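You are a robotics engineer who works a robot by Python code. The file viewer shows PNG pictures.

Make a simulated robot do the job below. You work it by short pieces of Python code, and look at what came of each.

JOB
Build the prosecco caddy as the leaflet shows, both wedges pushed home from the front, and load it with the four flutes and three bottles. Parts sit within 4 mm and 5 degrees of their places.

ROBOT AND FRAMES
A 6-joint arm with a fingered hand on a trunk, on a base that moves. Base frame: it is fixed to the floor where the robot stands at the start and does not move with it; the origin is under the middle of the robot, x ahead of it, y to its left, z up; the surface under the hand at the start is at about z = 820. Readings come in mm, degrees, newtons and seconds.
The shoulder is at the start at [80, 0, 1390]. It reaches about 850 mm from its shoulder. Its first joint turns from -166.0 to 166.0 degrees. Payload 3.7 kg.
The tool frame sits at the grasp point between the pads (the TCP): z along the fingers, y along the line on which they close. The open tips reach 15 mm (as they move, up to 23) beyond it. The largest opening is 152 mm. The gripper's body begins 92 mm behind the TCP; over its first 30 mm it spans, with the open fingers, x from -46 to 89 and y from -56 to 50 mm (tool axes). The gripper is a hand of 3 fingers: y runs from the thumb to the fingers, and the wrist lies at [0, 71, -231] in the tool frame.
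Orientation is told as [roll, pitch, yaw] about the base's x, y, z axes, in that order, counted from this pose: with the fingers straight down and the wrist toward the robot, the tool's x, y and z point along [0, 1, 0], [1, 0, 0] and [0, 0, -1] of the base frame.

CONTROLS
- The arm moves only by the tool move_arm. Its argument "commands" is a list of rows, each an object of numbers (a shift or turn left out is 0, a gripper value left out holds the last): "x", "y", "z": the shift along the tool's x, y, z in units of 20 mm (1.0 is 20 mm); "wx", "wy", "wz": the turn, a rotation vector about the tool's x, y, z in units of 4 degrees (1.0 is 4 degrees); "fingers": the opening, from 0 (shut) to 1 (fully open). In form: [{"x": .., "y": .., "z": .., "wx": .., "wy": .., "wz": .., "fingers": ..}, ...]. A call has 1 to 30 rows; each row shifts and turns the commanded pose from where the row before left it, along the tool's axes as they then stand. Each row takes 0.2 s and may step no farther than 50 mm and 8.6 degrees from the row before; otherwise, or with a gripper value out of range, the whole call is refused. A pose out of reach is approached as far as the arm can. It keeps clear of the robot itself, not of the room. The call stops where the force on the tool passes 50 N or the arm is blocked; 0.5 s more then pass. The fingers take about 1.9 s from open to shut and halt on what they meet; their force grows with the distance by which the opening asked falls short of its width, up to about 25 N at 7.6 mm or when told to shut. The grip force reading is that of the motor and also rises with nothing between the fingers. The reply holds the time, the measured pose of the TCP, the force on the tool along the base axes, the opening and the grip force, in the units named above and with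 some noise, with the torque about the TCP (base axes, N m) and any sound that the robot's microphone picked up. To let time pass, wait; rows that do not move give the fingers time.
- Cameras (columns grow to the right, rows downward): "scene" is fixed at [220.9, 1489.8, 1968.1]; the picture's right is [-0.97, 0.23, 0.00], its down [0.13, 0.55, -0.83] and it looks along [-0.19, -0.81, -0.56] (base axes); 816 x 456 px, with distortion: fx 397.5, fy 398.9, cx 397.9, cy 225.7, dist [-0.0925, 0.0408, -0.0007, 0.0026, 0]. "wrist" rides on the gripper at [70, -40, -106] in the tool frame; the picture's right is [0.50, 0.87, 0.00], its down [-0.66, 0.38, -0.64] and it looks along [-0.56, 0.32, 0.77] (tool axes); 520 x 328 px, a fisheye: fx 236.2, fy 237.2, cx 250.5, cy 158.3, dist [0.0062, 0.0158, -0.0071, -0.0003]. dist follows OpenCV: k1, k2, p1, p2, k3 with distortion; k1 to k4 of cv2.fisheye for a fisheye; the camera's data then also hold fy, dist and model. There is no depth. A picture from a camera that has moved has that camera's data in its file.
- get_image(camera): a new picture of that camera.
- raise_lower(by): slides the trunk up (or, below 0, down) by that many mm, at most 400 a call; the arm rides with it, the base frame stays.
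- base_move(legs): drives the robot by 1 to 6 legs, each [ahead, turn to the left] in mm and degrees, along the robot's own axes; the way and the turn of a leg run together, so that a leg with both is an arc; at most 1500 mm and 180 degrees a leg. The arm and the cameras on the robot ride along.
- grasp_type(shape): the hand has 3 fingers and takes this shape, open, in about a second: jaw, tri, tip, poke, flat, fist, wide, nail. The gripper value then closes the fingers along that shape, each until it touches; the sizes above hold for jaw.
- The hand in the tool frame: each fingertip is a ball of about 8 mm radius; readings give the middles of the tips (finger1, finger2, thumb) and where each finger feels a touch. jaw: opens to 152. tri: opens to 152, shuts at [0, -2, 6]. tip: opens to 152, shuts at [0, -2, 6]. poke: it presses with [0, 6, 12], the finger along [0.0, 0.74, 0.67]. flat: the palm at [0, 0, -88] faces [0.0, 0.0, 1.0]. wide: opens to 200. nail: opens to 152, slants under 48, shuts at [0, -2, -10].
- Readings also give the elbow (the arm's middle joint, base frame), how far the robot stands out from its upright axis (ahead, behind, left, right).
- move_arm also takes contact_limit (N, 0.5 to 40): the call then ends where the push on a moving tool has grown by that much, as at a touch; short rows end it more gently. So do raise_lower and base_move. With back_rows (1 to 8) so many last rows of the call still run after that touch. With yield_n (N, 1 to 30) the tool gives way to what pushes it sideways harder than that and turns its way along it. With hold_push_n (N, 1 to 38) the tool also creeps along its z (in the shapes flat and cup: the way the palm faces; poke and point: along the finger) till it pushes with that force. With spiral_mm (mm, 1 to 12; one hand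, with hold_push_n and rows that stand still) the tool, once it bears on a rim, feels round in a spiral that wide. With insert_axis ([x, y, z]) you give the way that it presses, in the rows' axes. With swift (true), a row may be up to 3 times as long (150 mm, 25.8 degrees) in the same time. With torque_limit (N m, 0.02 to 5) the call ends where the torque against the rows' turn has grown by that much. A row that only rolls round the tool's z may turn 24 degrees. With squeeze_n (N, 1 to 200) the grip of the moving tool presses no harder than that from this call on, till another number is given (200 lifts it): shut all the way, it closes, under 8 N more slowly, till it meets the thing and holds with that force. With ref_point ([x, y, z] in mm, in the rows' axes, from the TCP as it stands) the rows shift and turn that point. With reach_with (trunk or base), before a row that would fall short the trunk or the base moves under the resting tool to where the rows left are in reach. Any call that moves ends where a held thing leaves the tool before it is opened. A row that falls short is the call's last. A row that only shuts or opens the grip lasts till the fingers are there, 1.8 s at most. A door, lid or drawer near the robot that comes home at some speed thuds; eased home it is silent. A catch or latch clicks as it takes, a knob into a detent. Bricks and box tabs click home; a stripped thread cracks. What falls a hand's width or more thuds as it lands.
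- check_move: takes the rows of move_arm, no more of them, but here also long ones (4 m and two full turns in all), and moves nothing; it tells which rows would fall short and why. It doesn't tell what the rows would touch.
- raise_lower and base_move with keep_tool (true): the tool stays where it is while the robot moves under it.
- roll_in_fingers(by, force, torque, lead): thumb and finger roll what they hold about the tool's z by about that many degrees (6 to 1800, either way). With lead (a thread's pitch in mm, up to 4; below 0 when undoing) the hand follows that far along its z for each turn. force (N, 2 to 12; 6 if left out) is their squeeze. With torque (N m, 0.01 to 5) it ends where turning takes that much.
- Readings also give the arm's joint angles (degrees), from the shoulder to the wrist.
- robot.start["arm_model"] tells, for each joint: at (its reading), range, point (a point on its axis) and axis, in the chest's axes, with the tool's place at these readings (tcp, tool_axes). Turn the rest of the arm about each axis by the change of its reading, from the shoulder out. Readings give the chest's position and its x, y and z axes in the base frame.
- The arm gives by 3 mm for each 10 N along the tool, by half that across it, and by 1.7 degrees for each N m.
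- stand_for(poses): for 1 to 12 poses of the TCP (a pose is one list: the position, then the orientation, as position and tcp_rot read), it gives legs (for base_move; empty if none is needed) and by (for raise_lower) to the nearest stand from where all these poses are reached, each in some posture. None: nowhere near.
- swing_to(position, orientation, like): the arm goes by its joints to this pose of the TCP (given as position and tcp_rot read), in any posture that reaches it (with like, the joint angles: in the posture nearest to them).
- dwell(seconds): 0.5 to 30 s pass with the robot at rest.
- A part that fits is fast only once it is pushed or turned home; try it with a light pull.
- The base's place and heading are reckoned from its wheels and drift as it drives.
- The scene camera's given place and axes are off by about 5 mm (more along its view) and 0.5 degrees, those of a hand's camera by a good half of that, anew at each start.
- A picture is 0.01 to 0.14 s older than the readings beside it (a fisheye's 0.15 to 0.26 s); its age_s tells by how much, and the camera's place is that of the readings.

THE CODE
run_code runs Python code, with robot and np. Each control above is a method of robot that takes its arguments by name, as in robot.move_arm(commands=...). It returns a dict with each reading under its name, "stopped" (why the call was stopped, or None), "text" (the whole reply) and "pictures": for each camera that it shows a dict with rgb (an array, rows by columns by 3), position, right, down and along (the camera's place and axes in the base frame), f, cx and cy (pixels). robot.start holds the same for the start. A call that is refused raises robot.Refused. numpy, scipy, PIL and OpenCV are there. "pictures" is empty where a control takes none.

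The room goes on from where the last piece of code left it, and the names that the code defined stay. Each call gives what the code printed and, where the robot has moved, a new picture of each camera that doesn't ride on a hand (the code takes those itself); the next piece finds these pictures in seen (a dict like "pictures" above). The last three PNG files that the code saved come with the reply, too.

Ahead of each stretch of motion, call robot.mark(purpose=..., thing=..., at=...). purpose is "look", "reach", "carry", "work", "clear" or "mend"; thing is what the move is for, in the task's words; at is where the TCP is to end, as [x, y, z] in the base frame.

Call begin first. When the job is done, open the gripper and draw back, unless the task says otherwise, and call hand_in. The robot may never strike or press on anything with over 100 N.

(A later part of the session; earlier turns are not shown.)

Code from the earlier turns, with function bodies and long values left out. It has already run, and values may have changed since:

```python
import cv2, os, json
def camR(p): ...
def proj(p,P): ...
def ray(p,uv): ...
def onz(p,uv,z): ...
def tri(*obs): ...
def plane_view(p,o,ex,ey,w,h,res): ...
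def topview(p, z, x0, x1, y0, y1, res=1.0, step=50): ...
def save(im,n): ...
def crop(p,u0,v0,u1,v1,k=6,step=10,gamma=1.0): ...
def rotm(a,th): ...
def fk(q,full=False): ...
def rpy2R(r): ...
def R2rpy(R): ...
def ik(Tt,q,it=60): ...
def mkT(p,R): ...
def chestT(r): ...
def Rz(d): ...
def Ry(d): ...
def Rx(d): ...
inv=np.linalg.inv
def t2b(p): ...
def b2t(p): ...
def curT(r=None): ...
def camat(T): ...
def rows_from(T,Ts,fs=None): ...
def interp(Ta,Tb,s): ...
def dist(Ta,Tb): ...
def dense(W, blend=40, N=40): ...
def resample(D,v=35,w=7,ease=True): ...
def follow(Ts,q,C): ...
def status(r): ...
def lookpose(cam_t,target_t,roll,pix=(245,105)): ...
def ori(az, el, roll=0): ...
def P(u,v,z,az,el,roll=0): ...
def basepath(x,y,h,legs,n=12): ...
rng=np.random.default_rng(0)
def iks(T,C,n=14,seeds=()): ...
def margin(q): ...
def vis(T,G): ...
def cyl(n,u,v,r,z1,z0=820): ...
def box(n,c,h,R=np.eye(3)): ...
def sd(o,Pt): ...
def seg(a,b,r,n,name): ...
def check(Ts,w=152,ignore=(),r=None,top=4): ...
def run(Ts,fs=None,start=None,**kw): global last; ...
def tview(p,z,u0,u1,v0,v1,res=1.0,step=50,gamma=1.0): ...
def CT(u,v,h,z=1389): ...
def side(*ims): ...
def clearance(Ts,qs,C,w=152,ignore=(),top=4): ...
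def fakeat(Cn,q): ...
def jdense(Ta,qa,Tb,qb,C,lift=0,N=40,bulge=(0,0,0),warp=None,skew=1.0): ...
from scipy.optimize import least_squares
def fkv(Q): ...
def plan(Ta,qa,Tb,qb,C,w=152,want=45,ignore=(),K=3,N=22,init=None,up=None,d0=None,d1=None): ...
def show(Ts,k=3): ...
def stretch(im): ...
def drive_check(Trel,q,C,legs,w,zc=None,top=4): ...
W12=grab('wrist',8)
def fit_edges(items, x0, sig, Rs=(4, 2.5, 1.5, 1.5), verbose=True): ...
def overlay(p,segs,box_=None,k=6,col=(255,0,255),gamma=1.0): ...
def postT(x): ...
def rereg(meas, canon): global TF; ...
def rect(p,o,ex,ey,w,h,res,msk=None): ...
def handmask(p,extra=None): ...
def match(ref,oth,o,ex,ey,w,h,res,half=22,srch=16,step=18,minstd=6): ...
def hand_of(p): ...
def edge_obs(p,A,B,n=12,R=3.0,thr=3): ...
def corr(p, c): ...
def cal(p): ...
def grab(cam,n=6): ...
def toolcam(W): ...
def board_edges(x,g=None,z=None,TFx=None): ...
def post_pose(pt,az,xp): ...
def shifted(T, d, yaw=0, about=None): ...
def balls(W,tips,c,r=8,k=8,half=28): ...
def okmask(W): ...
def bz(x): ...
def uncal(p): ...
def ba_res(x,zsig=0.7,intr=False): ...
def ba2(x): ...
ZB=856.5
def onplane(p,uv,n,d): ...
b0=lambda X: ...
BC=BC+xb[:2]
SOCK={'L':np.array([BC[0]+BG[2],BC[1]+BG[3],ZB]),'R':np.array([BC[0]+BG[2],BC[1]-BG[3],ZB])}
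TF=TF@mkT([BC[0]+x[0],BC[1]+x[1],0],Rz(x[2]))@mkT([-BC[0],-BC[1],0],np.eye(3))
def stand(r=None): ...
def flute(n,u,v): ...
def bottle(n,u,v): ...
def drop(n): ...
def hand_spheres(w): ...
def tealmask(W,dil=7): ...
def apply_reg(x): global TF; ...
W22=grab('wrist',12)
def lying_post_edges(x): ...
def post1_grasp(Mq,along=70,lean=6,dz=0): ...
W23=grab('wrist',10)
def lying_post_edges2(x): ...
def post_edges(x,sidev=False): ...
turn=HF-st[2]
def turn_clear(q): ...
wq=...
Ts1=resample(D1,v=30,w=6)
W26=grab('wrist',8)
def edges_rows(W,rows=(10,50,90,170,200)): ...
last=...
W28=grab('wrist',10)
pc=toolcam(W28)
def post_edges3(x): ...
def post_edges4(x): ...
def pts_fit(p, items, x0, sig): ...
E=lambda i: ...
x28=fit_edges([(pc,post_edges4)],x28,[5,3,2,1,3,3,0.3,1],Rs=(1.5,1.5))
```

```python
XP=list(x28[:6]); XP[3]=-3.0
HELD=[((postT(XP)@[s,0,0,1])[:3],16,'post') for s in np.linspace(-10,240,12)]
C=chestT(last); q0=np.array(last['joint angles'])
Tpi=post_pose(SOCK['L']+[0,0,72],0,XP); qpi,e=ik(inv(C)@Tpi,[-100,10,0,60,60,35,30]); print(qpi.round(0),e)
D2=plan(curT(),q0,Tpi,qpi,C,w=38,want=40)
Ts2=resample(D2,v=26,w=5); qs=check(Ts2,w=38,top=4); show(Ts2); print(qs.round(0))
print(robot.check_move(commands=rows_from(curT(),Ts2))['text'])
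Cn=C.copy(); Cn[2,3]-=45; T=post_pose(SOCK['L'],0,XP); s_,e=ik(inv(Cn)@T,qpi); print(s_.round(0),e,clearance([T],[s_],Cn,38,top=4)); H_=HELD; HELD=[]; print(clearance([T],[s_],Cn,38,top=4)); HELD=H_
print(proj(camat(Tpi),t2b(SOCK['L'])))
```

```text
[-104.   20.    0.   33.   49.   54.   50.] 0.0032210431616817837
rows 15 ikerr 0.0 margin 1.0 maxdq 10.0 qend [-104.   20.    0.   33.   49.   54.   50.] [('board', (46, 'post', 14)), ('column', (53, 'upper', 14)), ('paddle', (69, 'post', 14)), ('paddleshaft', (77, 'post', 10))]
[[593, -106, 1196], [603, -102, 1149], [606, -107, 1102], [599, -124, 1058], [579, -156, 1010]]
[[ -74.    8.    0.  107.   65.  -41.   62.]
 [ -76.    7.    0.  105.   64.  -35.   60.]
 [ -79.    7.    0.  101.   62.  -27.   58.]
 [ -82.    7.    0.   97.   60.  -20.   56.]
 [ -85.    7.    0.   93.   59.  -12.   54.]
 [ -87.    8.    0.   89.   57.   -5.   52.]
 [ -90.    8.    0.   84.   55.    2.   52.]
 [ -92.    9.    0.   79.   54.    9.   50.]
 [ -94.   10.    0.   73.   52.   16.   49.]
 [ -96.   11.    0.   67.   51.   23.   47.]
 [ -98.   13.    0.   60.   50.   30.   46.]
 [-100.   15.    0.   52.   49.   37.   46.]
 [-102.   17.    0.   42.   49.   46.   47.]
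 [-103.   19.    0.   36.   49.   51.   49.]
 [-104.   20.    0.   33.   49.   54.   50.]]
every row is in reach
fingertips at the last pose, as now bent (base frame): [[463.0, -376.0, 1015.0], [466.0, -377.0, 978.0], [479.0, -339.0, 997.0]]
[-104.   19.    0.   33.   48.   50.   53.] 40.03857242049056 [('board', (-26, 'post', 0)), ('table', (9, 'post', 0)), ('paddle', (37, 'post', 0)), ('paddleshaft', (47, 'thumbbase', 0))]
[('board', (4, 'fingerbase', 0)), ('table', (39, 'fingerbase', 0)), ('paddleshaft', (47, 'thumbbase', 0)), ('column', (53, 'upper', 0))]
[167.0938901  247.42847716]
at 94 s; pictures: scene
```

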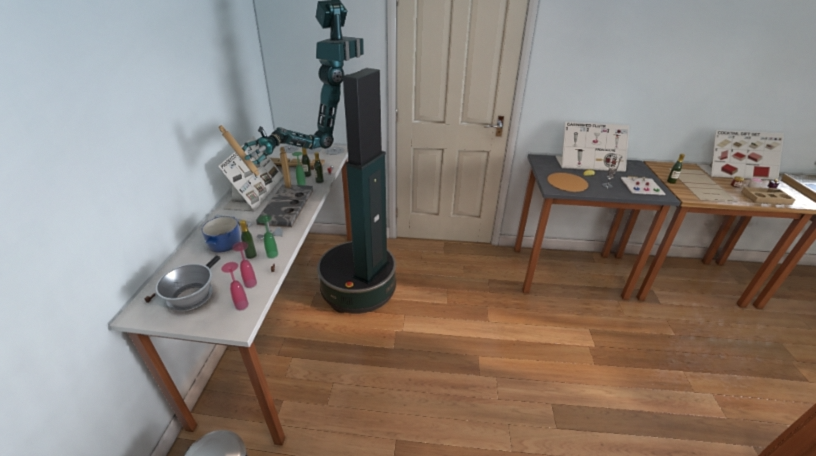

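```python
Tpi=post_pose(SOCK['L']+[0,0,162],0,XP); qpi,e=ik(inv(C)@Tpi,[-100,10,0,60,60,35,30]); print(qpi.round(0),e)
D2=plan(curT(),q0,Tpi,qpi,C,w=38,want=40)
Ts2=resample(D2,v=26,w=5); qs=check(Ts2,w=38,top=4)
r_=robot.check_move(commands=rows_from(curT(),Ts2)); print(r_['text'])
if 'every row' in r_['text']:
    run(Ts2)
    if not last['stopped'] and np.abs(np.array(last['joint angles'])-qpi).max()<10:
        last=robot.raise_lower(by=-90); status(last)
W29=grab('wrist',12)
save(overlay(W29,board_edges([0,0,0]),(100,150,400,300),5),'a.png')
save(tview(W29,ZB,520,640,-230,-110,0.12,10),'b.png')
```

```text
[-104.    8.    0.   74.   74.   39.   15.] 0.0008324953621080541
rows 14 ikerr 0.0 margin 16.0 maxdq 8.0 qend [-104.    8.    0.   74.   74.   39.   15.] [('column', (61, 'upper', 13)), ('postR', (83, 'wrist', 0)), ('paddleshaft', (121, 'post', 10)), ('bottleR1neck', (130, 'upper', 0))]
every row is in reach
fingertips at the last pose, as now bent (base frame): [[463.0, -376.0, 1105.0], [466.0, -377.0, 1068.0], [479.0, -339.0, 1087.0]]
stopped None | t 97.5 | tab [ 568.9 -172.6 1086.1] rpy [94.4, 0.2, -108.0] F(tab) [ 0.5 -0.5 -1.6] w 37.0 g 8.8 q [-104.0, 7.8, 0.0, 74.0, 74.1, 39.0, 14.8]
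   touch [[18.0, 3.5, 4.9], [-19.3, 4.9, 4.8], [-0.4, -22.5, 5.6]]
   joints allow a turn about the tool's z of [20.0, -40.0]
stopped None | t 99.2 | tab [ 568.4 -172.9  997.6] rpy [94.4, 0.2, -108.0] F(tab) [-0.2  0.3 -0.9] w 36.8 g 9.2 q [-104.0, 8.1, 0.0, 73.3, 73.5, 39.1, 15.6]
   touch [[17.6, 3.9, 4.9], [-18.8, 4.6, 5.4], [0.6, -23.3, 5.7]]
at 99 s; pictures: scene, a.png, b.png
```

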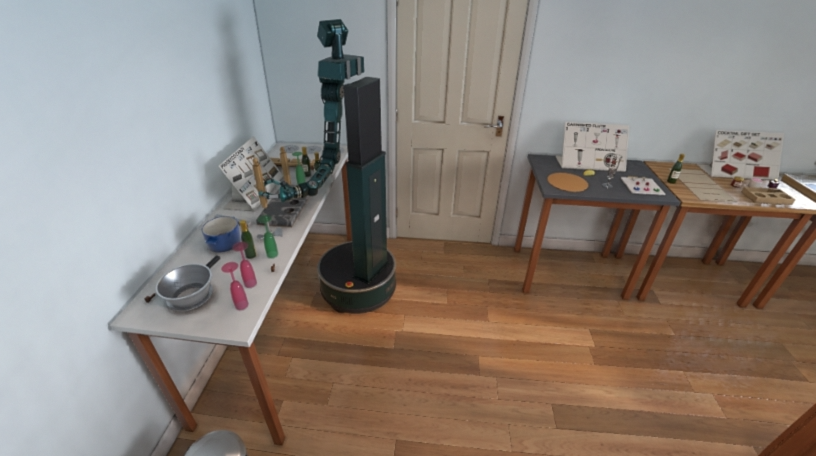

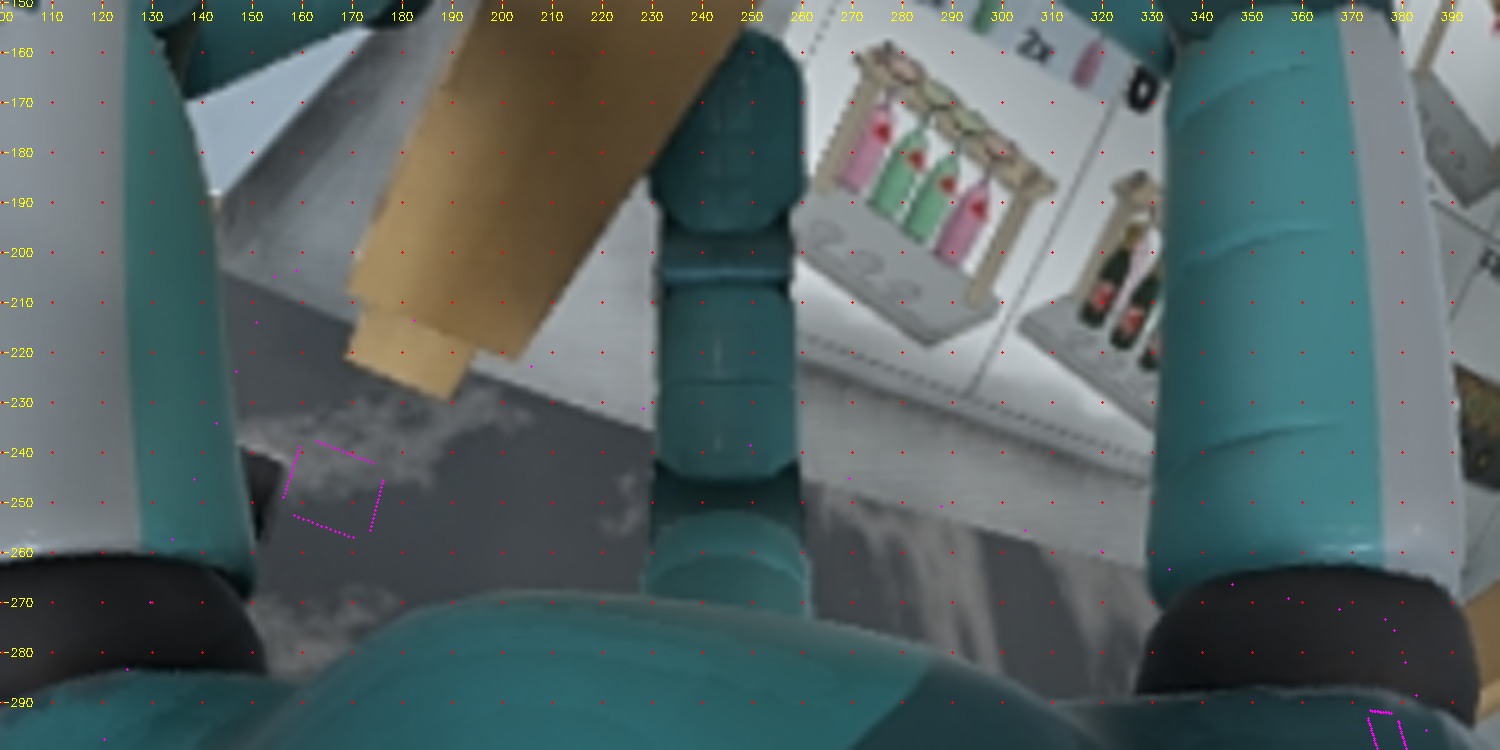

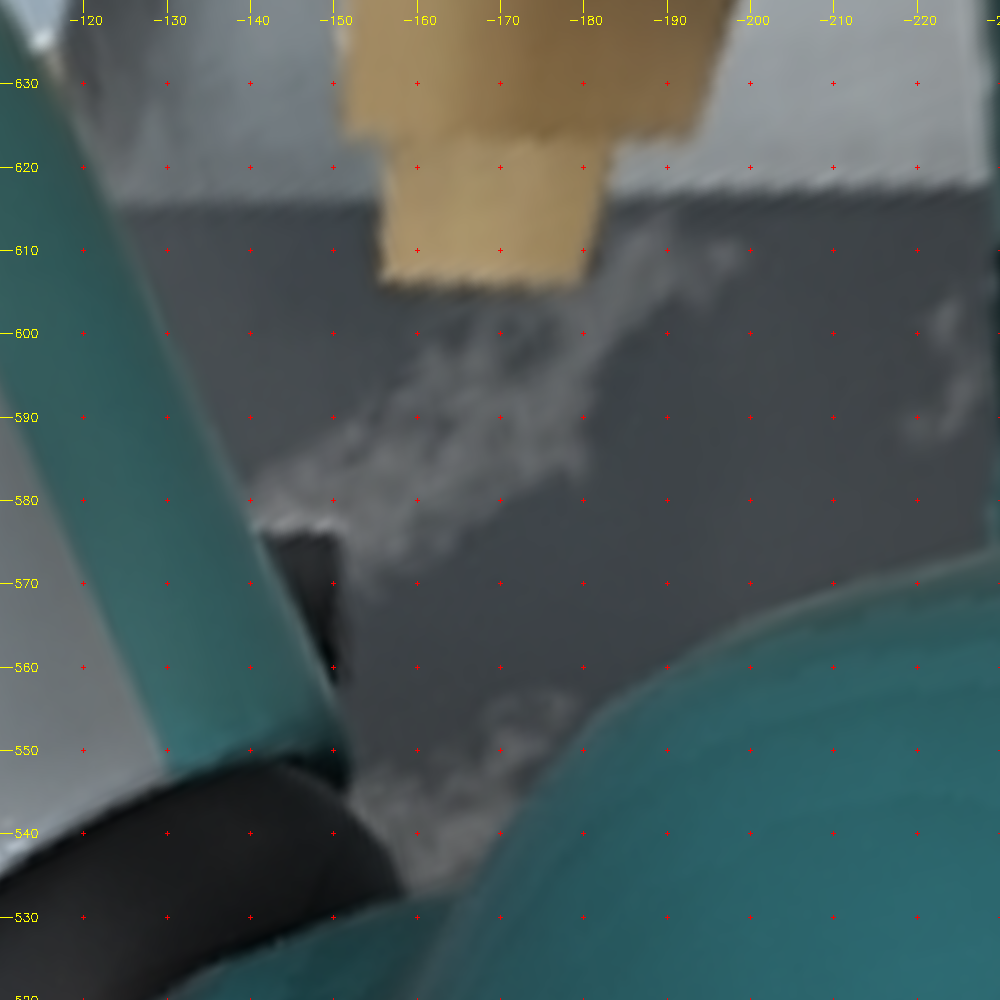

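```python
W29['_ok']=tealmask(W29,3); W29['_ok'][:232,165:212]=False; W29['_ok'][238:258,148:160]=True; W29['_ok'][:,330:]=False
x=fit_edges([(W29,bz)],[-4.2,18,1.25,ZB],[10,2,1,0.01],Rs=(2.5,1.5))
save(overlay(W29,bz(x),(120,180,340,290),6),'a.png')
apply_reg(x[:3])
x29=fit_edges([(toolcam(W29),post_edges4)],x28,[5,3,2,1,3,3,0.3,1],Rs=(1.5,1.5))
```

```text
fit [ -4.01  18.77   1.4  856.5 ] sd [0.25 0.28 0.14 0.01] rms px 0.17 n 13
stand [ 213.2 -565.4  -24.8 1386.6]
fit [-66.45 -10.23   0.74  -4.07  -3.72  -0.18  17.7   21.01] sd [1.03 0.23 0.75 0.39 0.45 0.14 0.22 0.43] rms px 0.29 n 55
at 99 s; pictures: a.png
```

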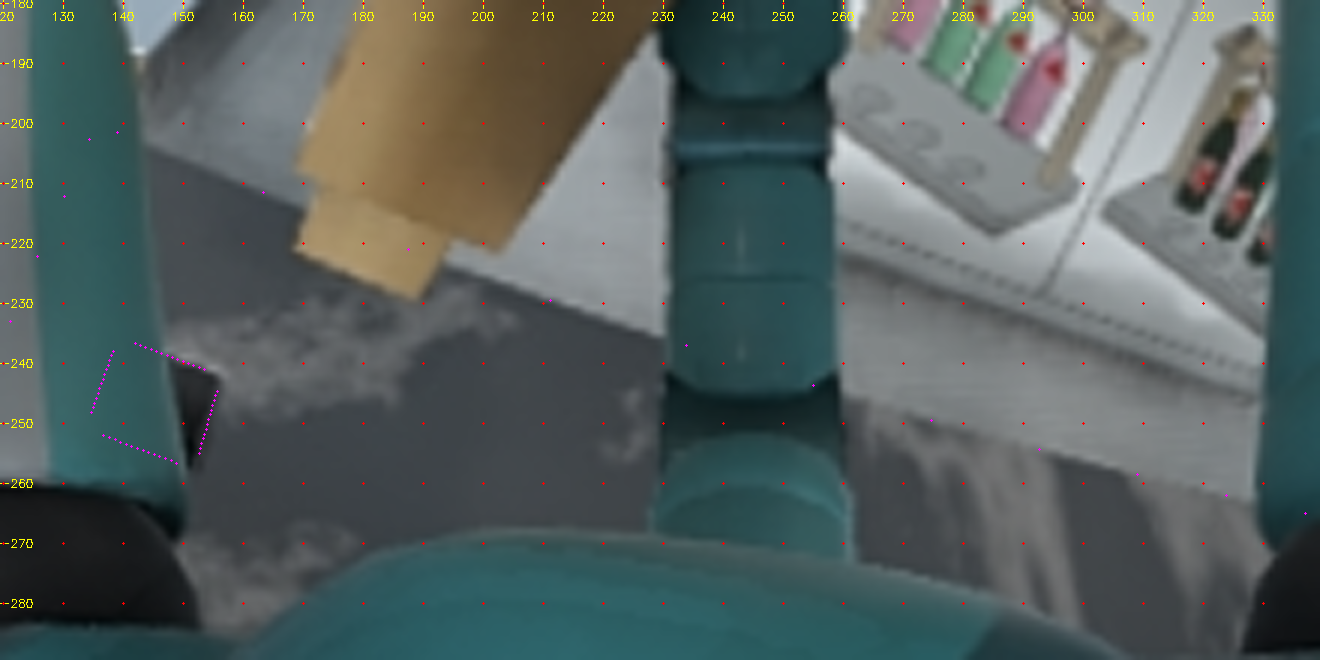

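```python
XP=[-67.5,-10,1.4,-3.4,-4.1,-0.1]
C=chestT(last)
T=post_pose(SOCK['L']+[0,0,29],0,XP); Tend=post_pose(SOCK['L'],0,XP)
Ts=resample(dense([curT(),shifted(T,[0,0,15]),T],blend=10),v=14,w=3); qs=check(Ts+[Tend],w=38)
run(Ts)
W30=grab('wrist',12)
save(side(tview(W30,ZB,550,610,-190,-135,0.07,5,0.7)),'a.png'); print(b2t(W30['position']))
```

```text
rows 7 ikerr 0.0 margin 5.0 maxdq 16.0 qend [-105.   19.    0.   39.   52.   50.   45.] [('board', (-26, 'post', 6)), ('table', (9, 'post', 6)), ('paddle', (38, 'post', 6)), ('paddleshaft', (47, 'thumbbase', 6))]
stopped None | t 100.9 | tab [ 570.5 -171.3  952.9] rpy [94.1, 0.1, -106.6] F(tab) [-0.1  0.3 -0.6] w 36.8 g 8.7 q [-105.2, 14.7, 0.0, 53.2, 59.7, 44.1, 34.1]
   touch [[18.5, 4.5, 4.8], [-19.0, 4.6, 5.2], [-0.3, -23.4, 6.1]]
   joints allow a turn about the tool's z of [10.0, -50.0]
[ 453.0454905  -138.82230629 1018.06929315]
at 101 s; pictures: scene, a.png
```

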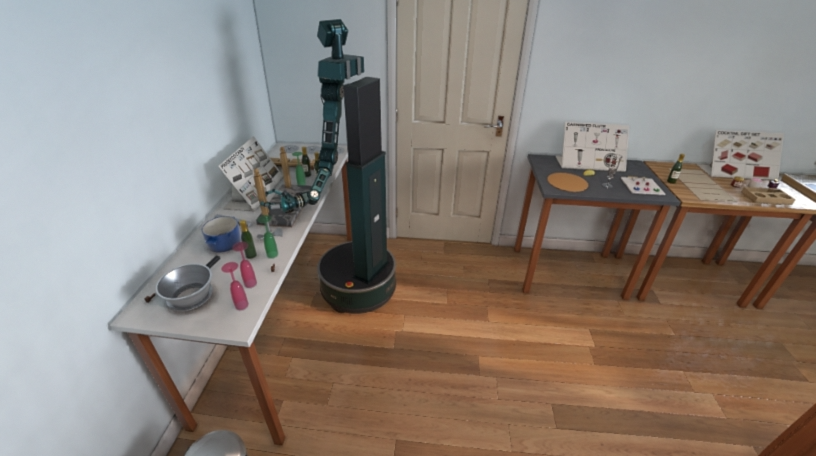

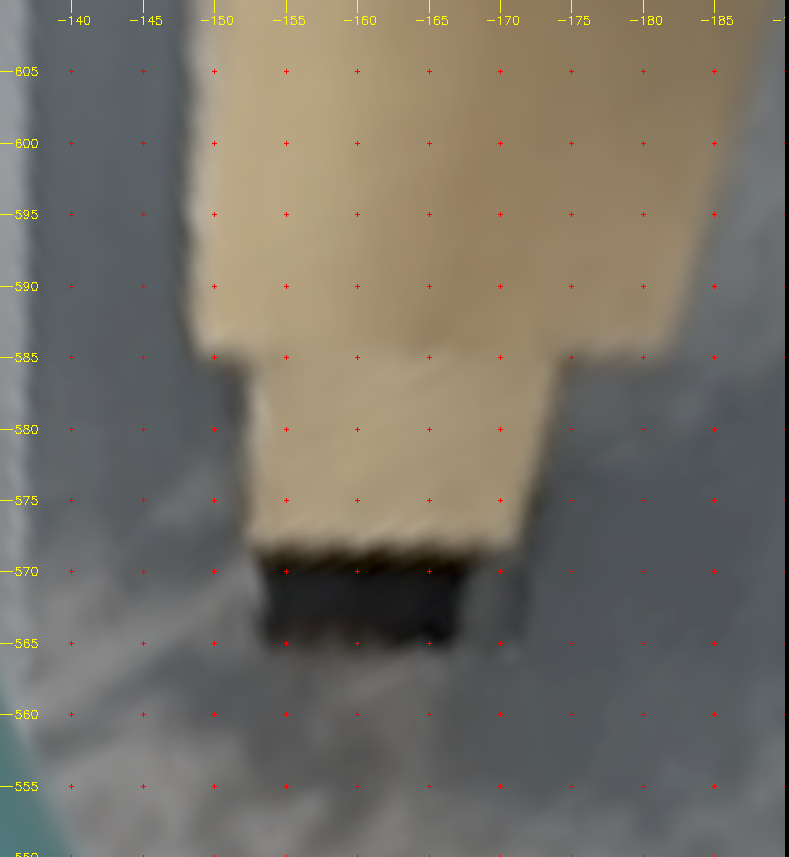

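```python
Tc=curT()
Ts=[shifted(Tc,[-3.3,-0.7,-dz]) for dz in (0,1.5,3.5,7,11,15,19,23,26,29)]
run(Ts,contact_limit=4); print(last['fingertips'])
W31=grab('wrist',8)
save(side(tview(W31,ZB,550,610,-190,-135,0.07,5,0.7)),'a.png')
```

```text
stopped stopped in row 6: the force on the tool changed by as much as was asked; the commanded pose now lies on the row's line, as far along as the tool got | t 102.7 | tab [ 567.5 -171.2  944.4] rpy [94.1, 0.0, -106.6] F(tab) [ 0.4 -0.6  0.2] w 36.5 g 9.1 q [-105.6, 15.1, 0.0, 51.5, 59.0, 45.2, 35.3]
   touch [[18.2, 3.9, 5.9], [-18.3, 4.3, 5.1], [-0.3, -22.8, 6.3]]
   joints allow a turn about the tool's z of [10.0, -50.0]
   stopped in row 6 the force on the tool changed by as much as was asked; the commanded pose now lies on the row's line, as far along as the tool got
[[17.7, 10.6, 4.5], [-19.5, 10.6, 3.7], [0.3, -28.9, 6.0]]
at 103 s; pictures: scene, a.png
```

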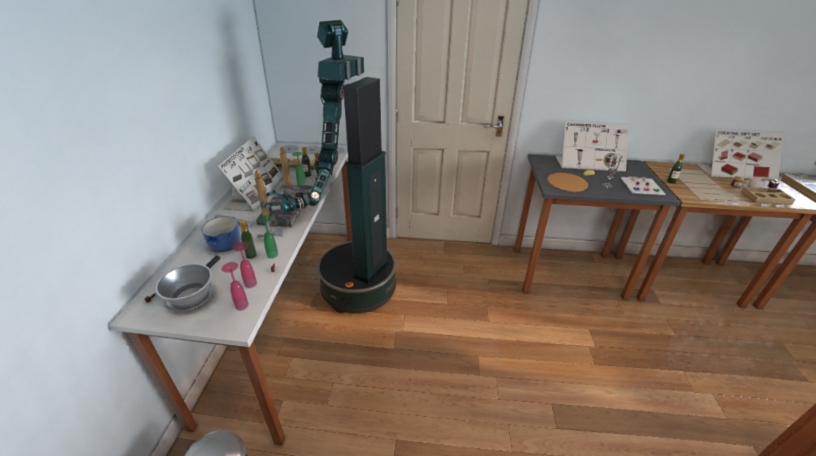

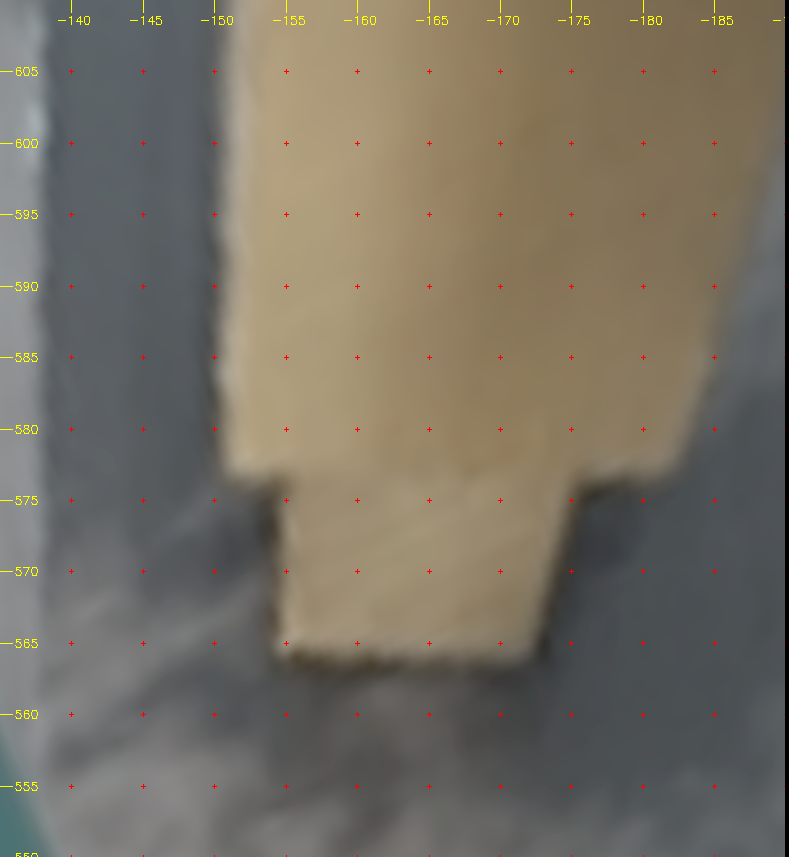

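```python
def align(Wa,Wb,z,u0,u1,v0,v1,res=0.25,msk=None):
    o=t2b([u1,v1,z]); A=cv2.cvtColor(plane_view(Wa,o,-TF[:3,1],-TF[:3,0],v1-v0,u1-u0,res),cv2.COLOR_RGB2GRAY).astype(np.float32); B=cv2.cvtColor(plane_view(Wb,o,-TF[:3,1],-TF[:3,0],v1-v0,u1-u0,res),cv2.COLOR_RGB2GRAY).astype(np.float32)
    hp=lambda g:cv2.GaussianBlur(g,(0,0),2)-cv2.GaussianBlur(g,(0,0),14)
    m=int(5/res); sc=cv2.matchTemplate(hp(B),hp(A)[m:-m,m:-m],cv2.TM_CCOEFF_NORMED); j,i=np.unravel_index(sc.argmax(),sc.shape)
    return (-(j-m)*res,-(i-m)*res,round(float(sc.max()),2))
print(align(W30,W31,ZB,535,563,-165,-140),align(W30,W31,ZB,530,560,-200,-165),align(W30,W31,ZB,575,625,-225,-195))
save(side(tview(W30,ZB,525,630,-230,-125,0.14,10,0.7),tview(W31,ZB,525,630,-230,-125,0.14,10,0.7)),'a.png')
print(fit_edges([(toolcam(W31),post_edges4)],x29,[5,3,2,1,3,3,0.3,1],Rs=(2,1.5)))
```

```text
(np.float64(-0.75), np.float64(-1.25), 0.95) (np.float64(-0.75), np.float64(-1.5), 0.79) (np.float64(-4.25), np.float64(1.5), 0.6)
fit [-62.44 -10.58  -0.99  -6.    -2.62  -0.65  17.51  20.99] sd [1.01 0.23 0.75 0.21 0.43 0.12 0.23 0.44] rms px 0.35 n 64
[-62.44272852 -10.5840903   -0.98545884  -5.99913874  -2.61684949  -0.64508943  17.50684825  20.99420711]
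at 103 s; pictures: a.png
```

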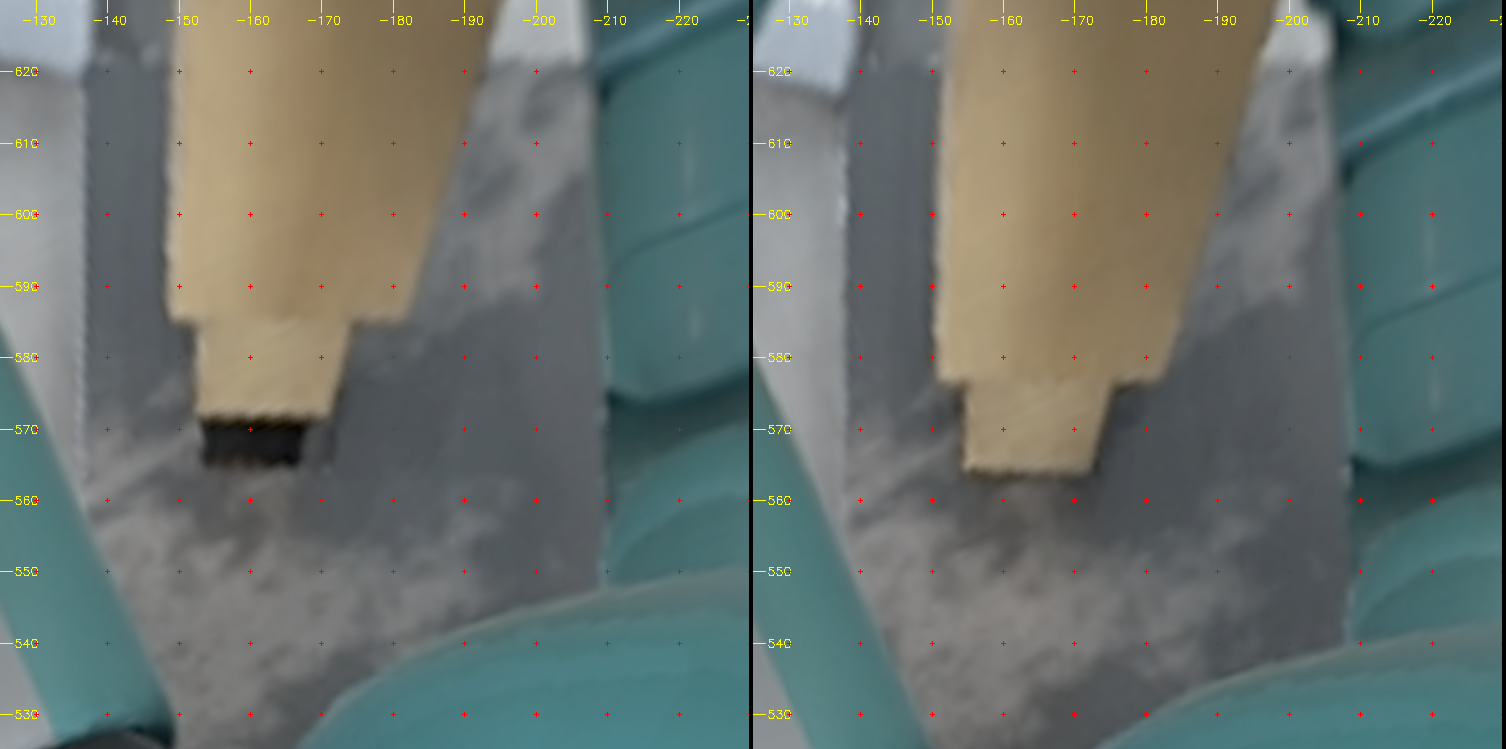

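```python
Tc=curT()
Ts=[shifted(Tc,[du,0,-dz]) for du,dz in ((0.6,-1),(1.3,-1),(1.3,1),(1.3,3.5),(1.3,7),(1.3,11),(1.3,15),(1.3,19),(1.3,22),(1.3,25))]
run(Ts,contact_limit=5); print(last['fingertips'])
W32=grab('wrist',8)
save(side(tview(W32,ZB,525,630,-230,-125,0.14,10,0.7),crop(W32,140,170,240,260,8,10,0.7)),'a.png')
```

```text
stopped stopped in row 10: the force on the tool changed by as much as was asked; the commanded pose now lies on the row's line, as far along as the tool got | t 105.5 | tab [ 567.3 -172.3  922.1] rpy [94.2, 0.1, -106.6] F(tab) [ 1.3 -1.3  0.8] w 36.6 g 8.9 q [-105.5, 19.6, 0.0, 37.7, 51.9, 50.4, 45.9]
   touch [[17.5, 3.6, 5.3], [-17.9, 5.8, 4.6], [-0.1, -22.7, 5.4]]
   joints allow a turn about the tool's z of [0.0, -60.0]
   stopped in row 10 the force on the tool changed by as much as was asked; the commanded pose now lies on the row's line, as far along as the tool got
[[17.8, 11.2, 5.6], [-18.0, 10.6, 3.9], [0.3, -28.9, 6.0]]
at 105 s; pictures: scene, a.png
```

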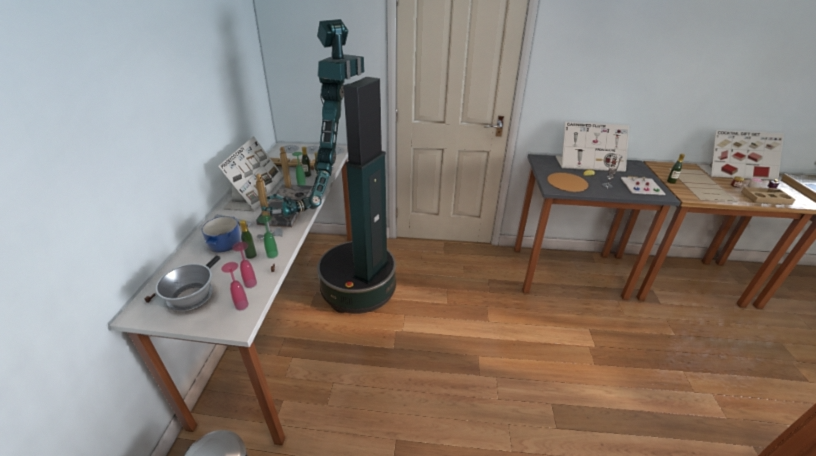

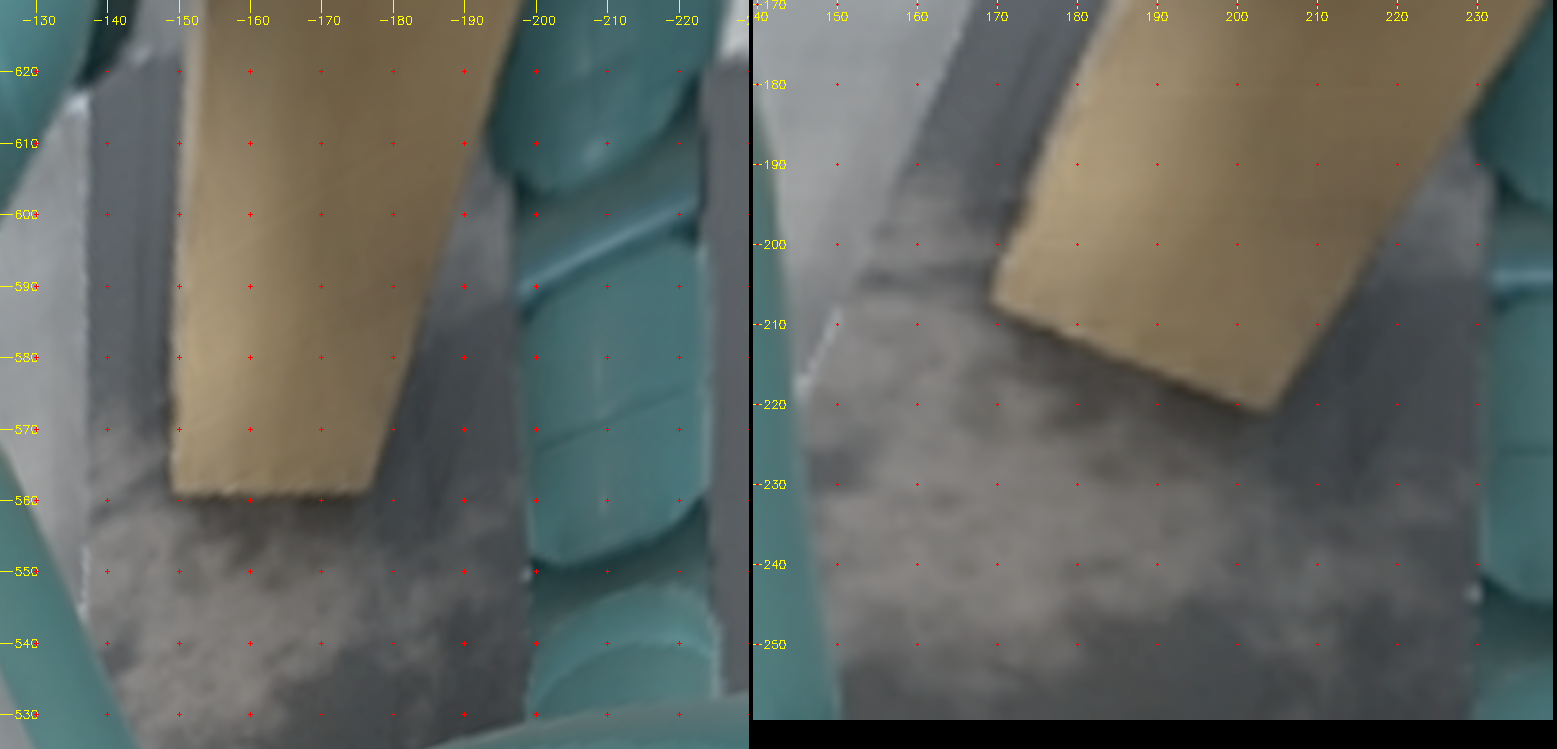

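```python
TFcur=TF.copy()
# the rack in the table frame as it was registered for pictures W22..W27
TF=TF@inv(mkT([BC[0]+x[0],BC[1]+x[1],0],Rz(x[2]))@mkT([-BC[0],-BC[1],0],np.eye(3)))
def rack_edges(M,g,near=(1,),th=13):
    hl,hw,hx,hh,s1,s2=g; f=lambda a,b,c=0:(M@[a,b,c,1])[:3]; E=[(f(-hl+4,hw),f(hl-4,hw),24),(f(hl,-hw+3),f(hl,hw-3),8),(f(-hl,-hw+3),f(-hl,hw-3),8)]
    for a,b in ((-hl+3,-s2-16),(-s2+16,-s1-16),(-s1+16,s1-16),(s1+16,s2-16),(s2+16,hl-3)): E.append((f(a,-hw),f(b,-hw),4))
    for s in(-1,1):
        for a in(-1,1): E+=[(f(s*hx+a*hh,-hh+3),f(s*hx+a*hh,hh-3),3),(f(s*hx-hh+3,a*hh),f(s*hx+hh-3,a*hh),3)]
    for c in(-s2,-s1,s1,s2):
        for t in np.radians(np.arange(-30,211,40)): E.append((f(c+10.3*np.cos(t-.1),10.3*np.sin(t-.1)),f(c+10.3*np.cos(t+.1),10.3*np.sin(t+.1)),1))
    return E
fr=lambda x:rack_edges(TF@mkT([x[0],x[1],x[3]],Rz(x[2])),x[4:])
W26['_ok']=tealmask(W26,5)
xr=fit_edges([(W22,fr),(W23,fr)],[659,-831,0,856.5,191,41,165.4,9.2,35,105],[3,3,1,2,2,2,0.5,1,2,2],Rs=(3,2,1.5))
save(overlay(W22,fr(xr),(180,10,360,260),5),'a.png')
RACK=xr[:4].copy(); RG=xr[4:].copy(); TF=TFcur
box('rack',[RACK[0],RACK[1],838],[RG[0],RG[1],18.5])
box('postL',[SOCK['L'][0],SOCK['L'][1],985],[13.5,13.5,130]); HELD=[]
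st=stand(); C=chestT(last); q0=np.array(last['joint angles'])
def rack_grasp(dz=0,el=90):
    R=ori(0,el); return TF@mkT([RACK[0],RACK[1],RACK[3]-6.5+dz],Rz(RACK[2]))@mkT(-R@[0,-16,1],R)
for h in (-90,-70,-50):
  for z in (1340,1370,1400):
    Cn=CT(st[0],st[1],h,z); s_,e=ik(inv(Cn)@rack_grasp(),[-54,43,0,38,33,-105,56]); print(h,z,s_.round(0),round(e,1),clearance([rack_grasp()],[s_],Cn,135,top=3,ignore=('table','rack')))
```

```text
fit [ 656.52 -833.93   -0.18  852.31  194.97   42.06  167.82    9.39   35.55  107.42] sd [0.18 0.26 0.05 0.37 0.35 0.13 0.32 0.11 0.22 0.29] rms px 0.59 n 150
-90 1340 [ -58.   43.    0.   46.   35. -109.   64.] 0.0 [('bottleR2neck', (76, 'elbow', 0)), ('column', (81, 'upper', 0)), ('leaflet', (94, 'thumb', 0))]
-90 1370 [ -58.   46.    0.   34.   34. -101.   59.] 0.0 [('column', (81, 'upper', 0)), ('leaflet', (94, 'thumb', 0)), ('bottleR2neck', (94, 'elbow', 0))]
-90 1400 [-58.  59.   0.   2.  33. -82.  46.] 5.7 [('column', (81, 'upper', 0)), ('leaflet', (94, 'thumb', 0)), ('bottleR2', (103, 'thumbmid', 0))]
-70 1340 [ -36.   38.    0.   57.   36. -115.   66.] 0.0 [('bottleR2neck', (63, 'elbow', 0)), ('column', (81, 'upper', 0)), ('bottleR2', (86, 'elbow', 0))]
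-70 1370 [ -36.   39.    0.   48.   34. -108.   61.] 0.0 [('bottleR2neck', (75, 'elbow', 0)), ('column', (81, 'upper', 0)), ('leaflet', (94, 'thumb', 0))]
-70 1400 [ -36.   41.    0.   36.   33. -101.   56.] 0.0 [('column', (81, 'upper', 0)), ('leaflet', (94, 'thumb', 0)), ('bottleR2neck', (95, 'elbow', 0))]
-50 1340 [ -13.   35.    0.   62.   36. -115.   65.] 16.7 [('bottleR2neck', (53, 'elbow', 0)), ('bottleR2', (76, 'elbow', 0)), ('bottleR1neck', (78, 'upper', 0))]
-50 1370 [ -13.   36.    0.   54.   34. -112.   60.] 0.0 [('bottleR2neck', (63, 'elbow', 0)), ('column', (81, 'upper', 0)), ('bottleR2', (93, 'elbow', 0))]
-50 1400 [ -13.   37.    0.   44.   32. -105.   56.] 0.0 [('bottleR2neck', (80, 'elbow', 0)), ('column', (81, 'upper', 0)), ('leaflet', (94, 'thumb', 0))]
at 105 s; pictures: a.png
```

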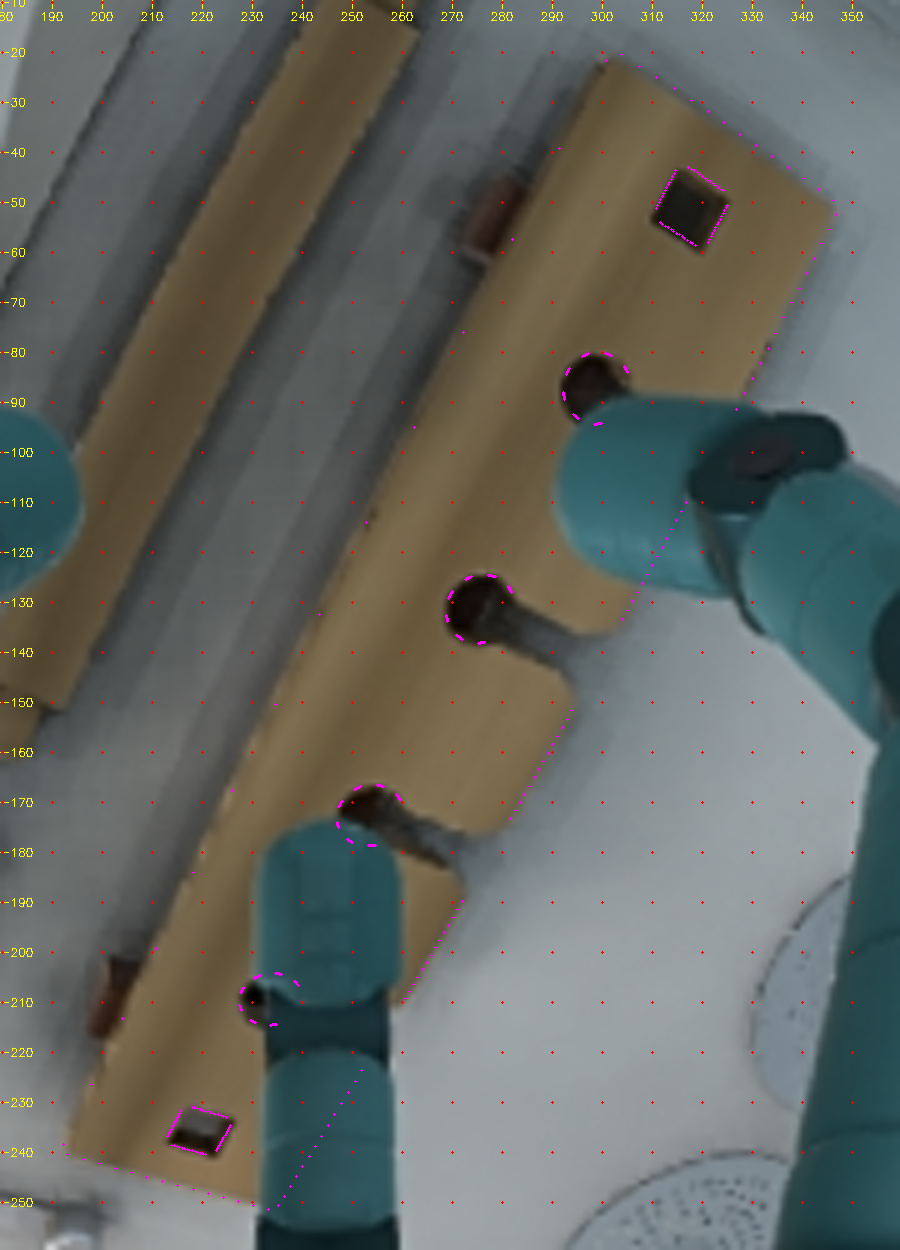

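```python
Tc=curT()
Trel1=shifted(Tc,[0,2,7]); Tr=shifted(Tc,[-42,2,32])
qs=check([Trel1,Tr],w=60,ignore=('postL',)); qr=qs[-1]
HB=-90
def turn_clear2(q,zc,w,h0,h1):
    Trel=fk(q); m=(1e9,)
    for h in np.linspace(h0,h1,12):
        Cn=CT(st[0],st[1],h,zc); c_=clearance([Cn@Trel],[q],Cn,w,top=1)[0]; m=min(m,(c_[1][0],c_[0],c_[1][1]))
    return m
for zc in (st[3],1440,1475):
    Cb=CT(st[0],st[1],HB,zc)
    for dz,el,du in ((150,75,30),(200,70,30),(200,60,30),(250,55,30),(250,60,60),(300,45,40)):
        T=shifted(rack_grasp(dz,el),[du,0,0]); q,e=ik(inv(Cb)@T,[-54,35,0,80,40,-105,70])
        if e<0.5: print(zc,dz,el,du,q.round(0),turn_clear2(q,zc,120,st[2],HB))
```

```text
rows 2 ikerr 0.0 margin 5.0 maxdq 15.0 qend [-112.   14.    0.   56.   66.   50.   28.] [('board', (4, 'fingerbase', 0)), ('column', (37, 'upper', 1)), ('table', (39, 'fingerbase', 0)), ('paddleshaft', (40, 'thumbbase', 0))]
1386.0 300 45 40 [ -49.   36.    0.  105.   68. -115.   78.] (7, 'postR', 'elbow')
1440 150 75 30 [ -56.   37.    0.   67.   44. -111.   65.] (-14, 'leaflet', 'fingerbase')
1440 200 60 30 [ -53.   30.    0.   87.   53. -112.   65.] (-13, 'leaflet', 'finger')
1440 250 55 30 [ -51.   30.    0.   95.   58. -114.   69.] (18, 'postR', 'elbow')
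1440 250 60 60 [ -55.   37.    0.   85.   54. -113.   71.] (24, 'leaflet', 'finger')
1440 300 45 40 [ -49.   30.    0.  102.   64. -111.   69.] (28, 'postR', 'elbow')
1475 150 75 30 [ -56.   37.    0.   61.   42. -106.   60.] (-14, 'leaflet', 'fingerbase')
1475 200 70 30 [ -55.   34.    0.   75.   47. -112.   65.] (-13, 'leaflet', 'finger')
1475 200 60 30 [ -53.   28.    0.   82.   51. -108.   59.] (-13, 'leaflet', 'finger')
1475 250 55 30 [ -51.   28.    0.   91.   56. -111.   64.] (28, 'leaflet', 'finger')
1475 250 60 60 [ -55.   35.    0.   81.   52. -110.   65.] (24, 'leaflet', 'finger')
1475 300 45 40 [ -49.   27.    0.   98.   62. -108.   63.] (45, 'postR', 'elbow')
at 105 s; pictures: none, as the robot has not moved
```

```python
zc=1475; Cb=CT(st[0],st[1],HB,zc); Cu=C.copy(); Cu[2,3]=zc; Tru=Tr.copy(); Tru[2,3]+=zc-C[2,3]
Tpg=rack_grasp(110); qpg,e=ik(inv(Cb)@Tpg,[-54,43,0,38,33,-105,56]); print(qpg.round(0),e)
cands=[]
for k in range(3000):
    q=np.array([rng.uniform(-75,-35),rng.uniform(10,40),0,rng.uniform(80,115),rng.uniform(40,80),rng.uniform(-108,-50),rng.uniform(30,75)])
    cost=np.linalg.norm((q-qr)*wq)+np.linalg.norm((q-qpg)*wq); Tq=fk(q)
    cost+=0.5*(np.linalg.norm((Cu@Tq)[:3,3]-Tru[:3,3])+np.linalg.norm((Cb@Tq)[:3,3]-Tpg[:3,3]))
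    if (Cu@Tq)[2,3]>1090: cands.append((cost,q))
cands.sort(key=lambda c:c[0]); n=0
for c_,q in cands[:400]:
    m=turn_clear2(q,zc,130,st[2],HB)
    if m[0]>=42:
        print(round(c_),q.round(0),m,b2t((Cu@fk(q))[:3,3]).round(0),b2t((Cb@fk(q))[:3,3]).round(0)); n+=1
        if n==1: qm=q.round(0)
        if n>3: break
Tm=Cu@fk(qm)
D1=plan(Tru,qr,Tm,qm,Cu,w=90,want=40)
Ts1=resample(D1,v=35,w=7); qs=check(Ts1,w=90,r=fakeat(Cu,qr),top=4); show(Ts1); print(qs[::2].round(0))
```

```text
[ -58.   45.    0.   37.   34. -103.   60.] 0.0010864198798210616
412 [ -53.   18.    0.  106.   49. -106.   65.] (43, 'leaflet', 'finger') [ 648. -274. 1091.] [ 661. -839. 1091.]
427 [ -58.   13.    0.  114.   61. -102.   60.] (43, 'postL', 'thumb') [ 571. -219. 1132.] [ 679. -746. 1132.]
434 [ -50.   14.    0.  110.   49. -103.   62.] (43, 'postR', 'palm') [ 657. -294. 1095.] [ 647. -856. 1095.]
440 [-58.  30.   0.  92.  66. -92.  72.] (44, 'leaflet', 'finger') [ 652. -160. 1170.] [ 766. -795. 1170.]
rows 20 ikerr 0.0 margin 6.0 maxdq 17.0 qend [ -53.   18.    0.  106.   49. -106.   65.] [('postL', (25, 'finger', 0)), ('column', (37, 'elbow', 2)), ('postR', (49, 'elbow', 19)), ('bottleR1neck', (113, 'upper', 14))]
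[[520, -165, 1051], [506, -135, 1104], [532, -111, 1170], [599, -136, 1221], [642, -188, 1187], [659, -238, 1135], [652, -273, 1094]]
[[-113.   13.    0.   58.   66.   49.   29.]
 [-114.   10.    0.   69.   65.   44.   34.]
 [-111.    8.    0.   81.   64.   34.   42.]
 [-103.    6.    0.   93.   63.   17.   52.]
 [ -87.    5.    0.  107.   60.  -13.   66.]
 [ -73.    7.    0.  113.   57.  -41.   72.]
 [ -64.    9.    0.  114.   55.  -61.   74.]
 [ -58.   12.    0.  113.   52.  -78.   72.]
 [ -55.   15.    0.  110.   50.  -93.   69.]
 [ -53.   18.    0.  107.   49. -104.   66.]]
at 105 s; pictures: none, as the robot has not moved
```

```python
def plen(D): return round(sum(dist(a,b)[0] for a,b in zip(D[:-1],D[1:]))),round(sum(dist(a,b)[1] for a,b in zip(D[:-1],D[1:])))
print(plen(D1)); best=(plen(D1),D1)
for init in ([25,0,0,0,0,0],[25,-5,0,-15,-25,0],[15,-5,-10,-20,-30,0]):
    D=plan(Tru,qr,Tm,qm,Cu,w=90,want=38,init=init); Ts=resample(D,v=35,w=7); print(plen(D)); qs=check(Ts,w=90,r=fakeat(Cu,qr),top=3); show(Ts)
    if plen(D)<best[0]: best=(plen(D),D)
```

```text
(457, 124)
(360, 82)
rows 19 ikerr 0.0 margin 7.0 maxdq 15.0 qend [ -53.   18.    0.  106.   49. -106.   65.] [('postL', (-19, 'thumbbase', 4)), ('postR', (30, 'wrist', 9)), ('column', (42, 'upper', 0))]
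[[538, -172, 1046], [624, -199, 1066], [706, -251, 1087], [726, -245, 1095], [712, -221, 1098], [687, -240, 1098], [650, -276, 1090]]
(367, 88)
rows 17 ikerr 0.0 margin 9.0 maxdq 14.0 qend [ -53.   18.    0.  106.   49. -106.   65.] [('postL', (-15, 'thumbbase', 4)), ('postR', (33, 'wrist', 7)), ('leaflet', (36, 'finger', 8))]
[[538, -172, 1041], [627, -176, 1029], [721, -194, 1036], [737, -222, 1050], [691, -242, 1052], [650, -271, 1082]]
(434, 123)
rows 20 ikerr 0.1 margin 3.0 maxdq 16.0 qend [ -53.   18.    0.  106.   49. -106.   65.] [('postL', (-18, 'thumbbase', 6)), ('column', (33, 'elbow', 1)), ('postR', (39, 'fore', 11))]
[[518, -180, 1037], [560, -181, 1018], [649, -189, 1025], [702, -248, 1027], [722, -312, 1042], [683, -293, 1075], [653, -276, 1089]]
at 105 s; pictures: none, as the robot has not moved
```

```python
robot.mark(purpose='clear',thing='left post',at=Tru[:3,3].round().tolist())
Tc=curT()
Ts=[Tc,Tc,shifted(Tc,[0,1.5,2]),shifted(Tc,[-2,2,6]),shifted(Tc,[-12,2,12]),shifted(Tc,[-26,2,21]),shifted(Tc,[-38,2,29]),Tr]
run(Ts,[0.31,0.31,0.33,0.38,0.42,0.42,0.42,0.42])
W33=grab('wrist',8)
if not last['stopped']:
    last=robot.raise_lower(by=zc-stand()[3]); status(last)
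W34=grab('wrist',8)
save(np.vstack([cv2.resize(W['rgb'],None,fx=2.5,fy=2.5,interpolation=cv2.INTER_CUBIC) for W in (W33,W34)]),'w.png')
```

```text
stopped None | t 108.2 | tab [ 524.5 -169.7  954.2] rpy [94.1, 0.1, -106.6] F(tab) [ 0.3  0.2 -1. ] w 63.3 g 0.1 q [-112.4, 13.4, 0.0, 56.2, 66.6, 49.4, 28.0]
   joints allow a turn about the tool's z of [10.0, -40.0]
stopped None | t 109.9 | tab [ 525.3 -169.1 1043.8] rpy [94.1, 0.1, -106.6] F(tab) [-0.2  1.3  0.4] w 63.3 g 0.1 q [-112.4, 13.4, 0.0, 56.1, 66.6, 49.4, 28.0]
at 110 s; pictures: scene, w.png
```

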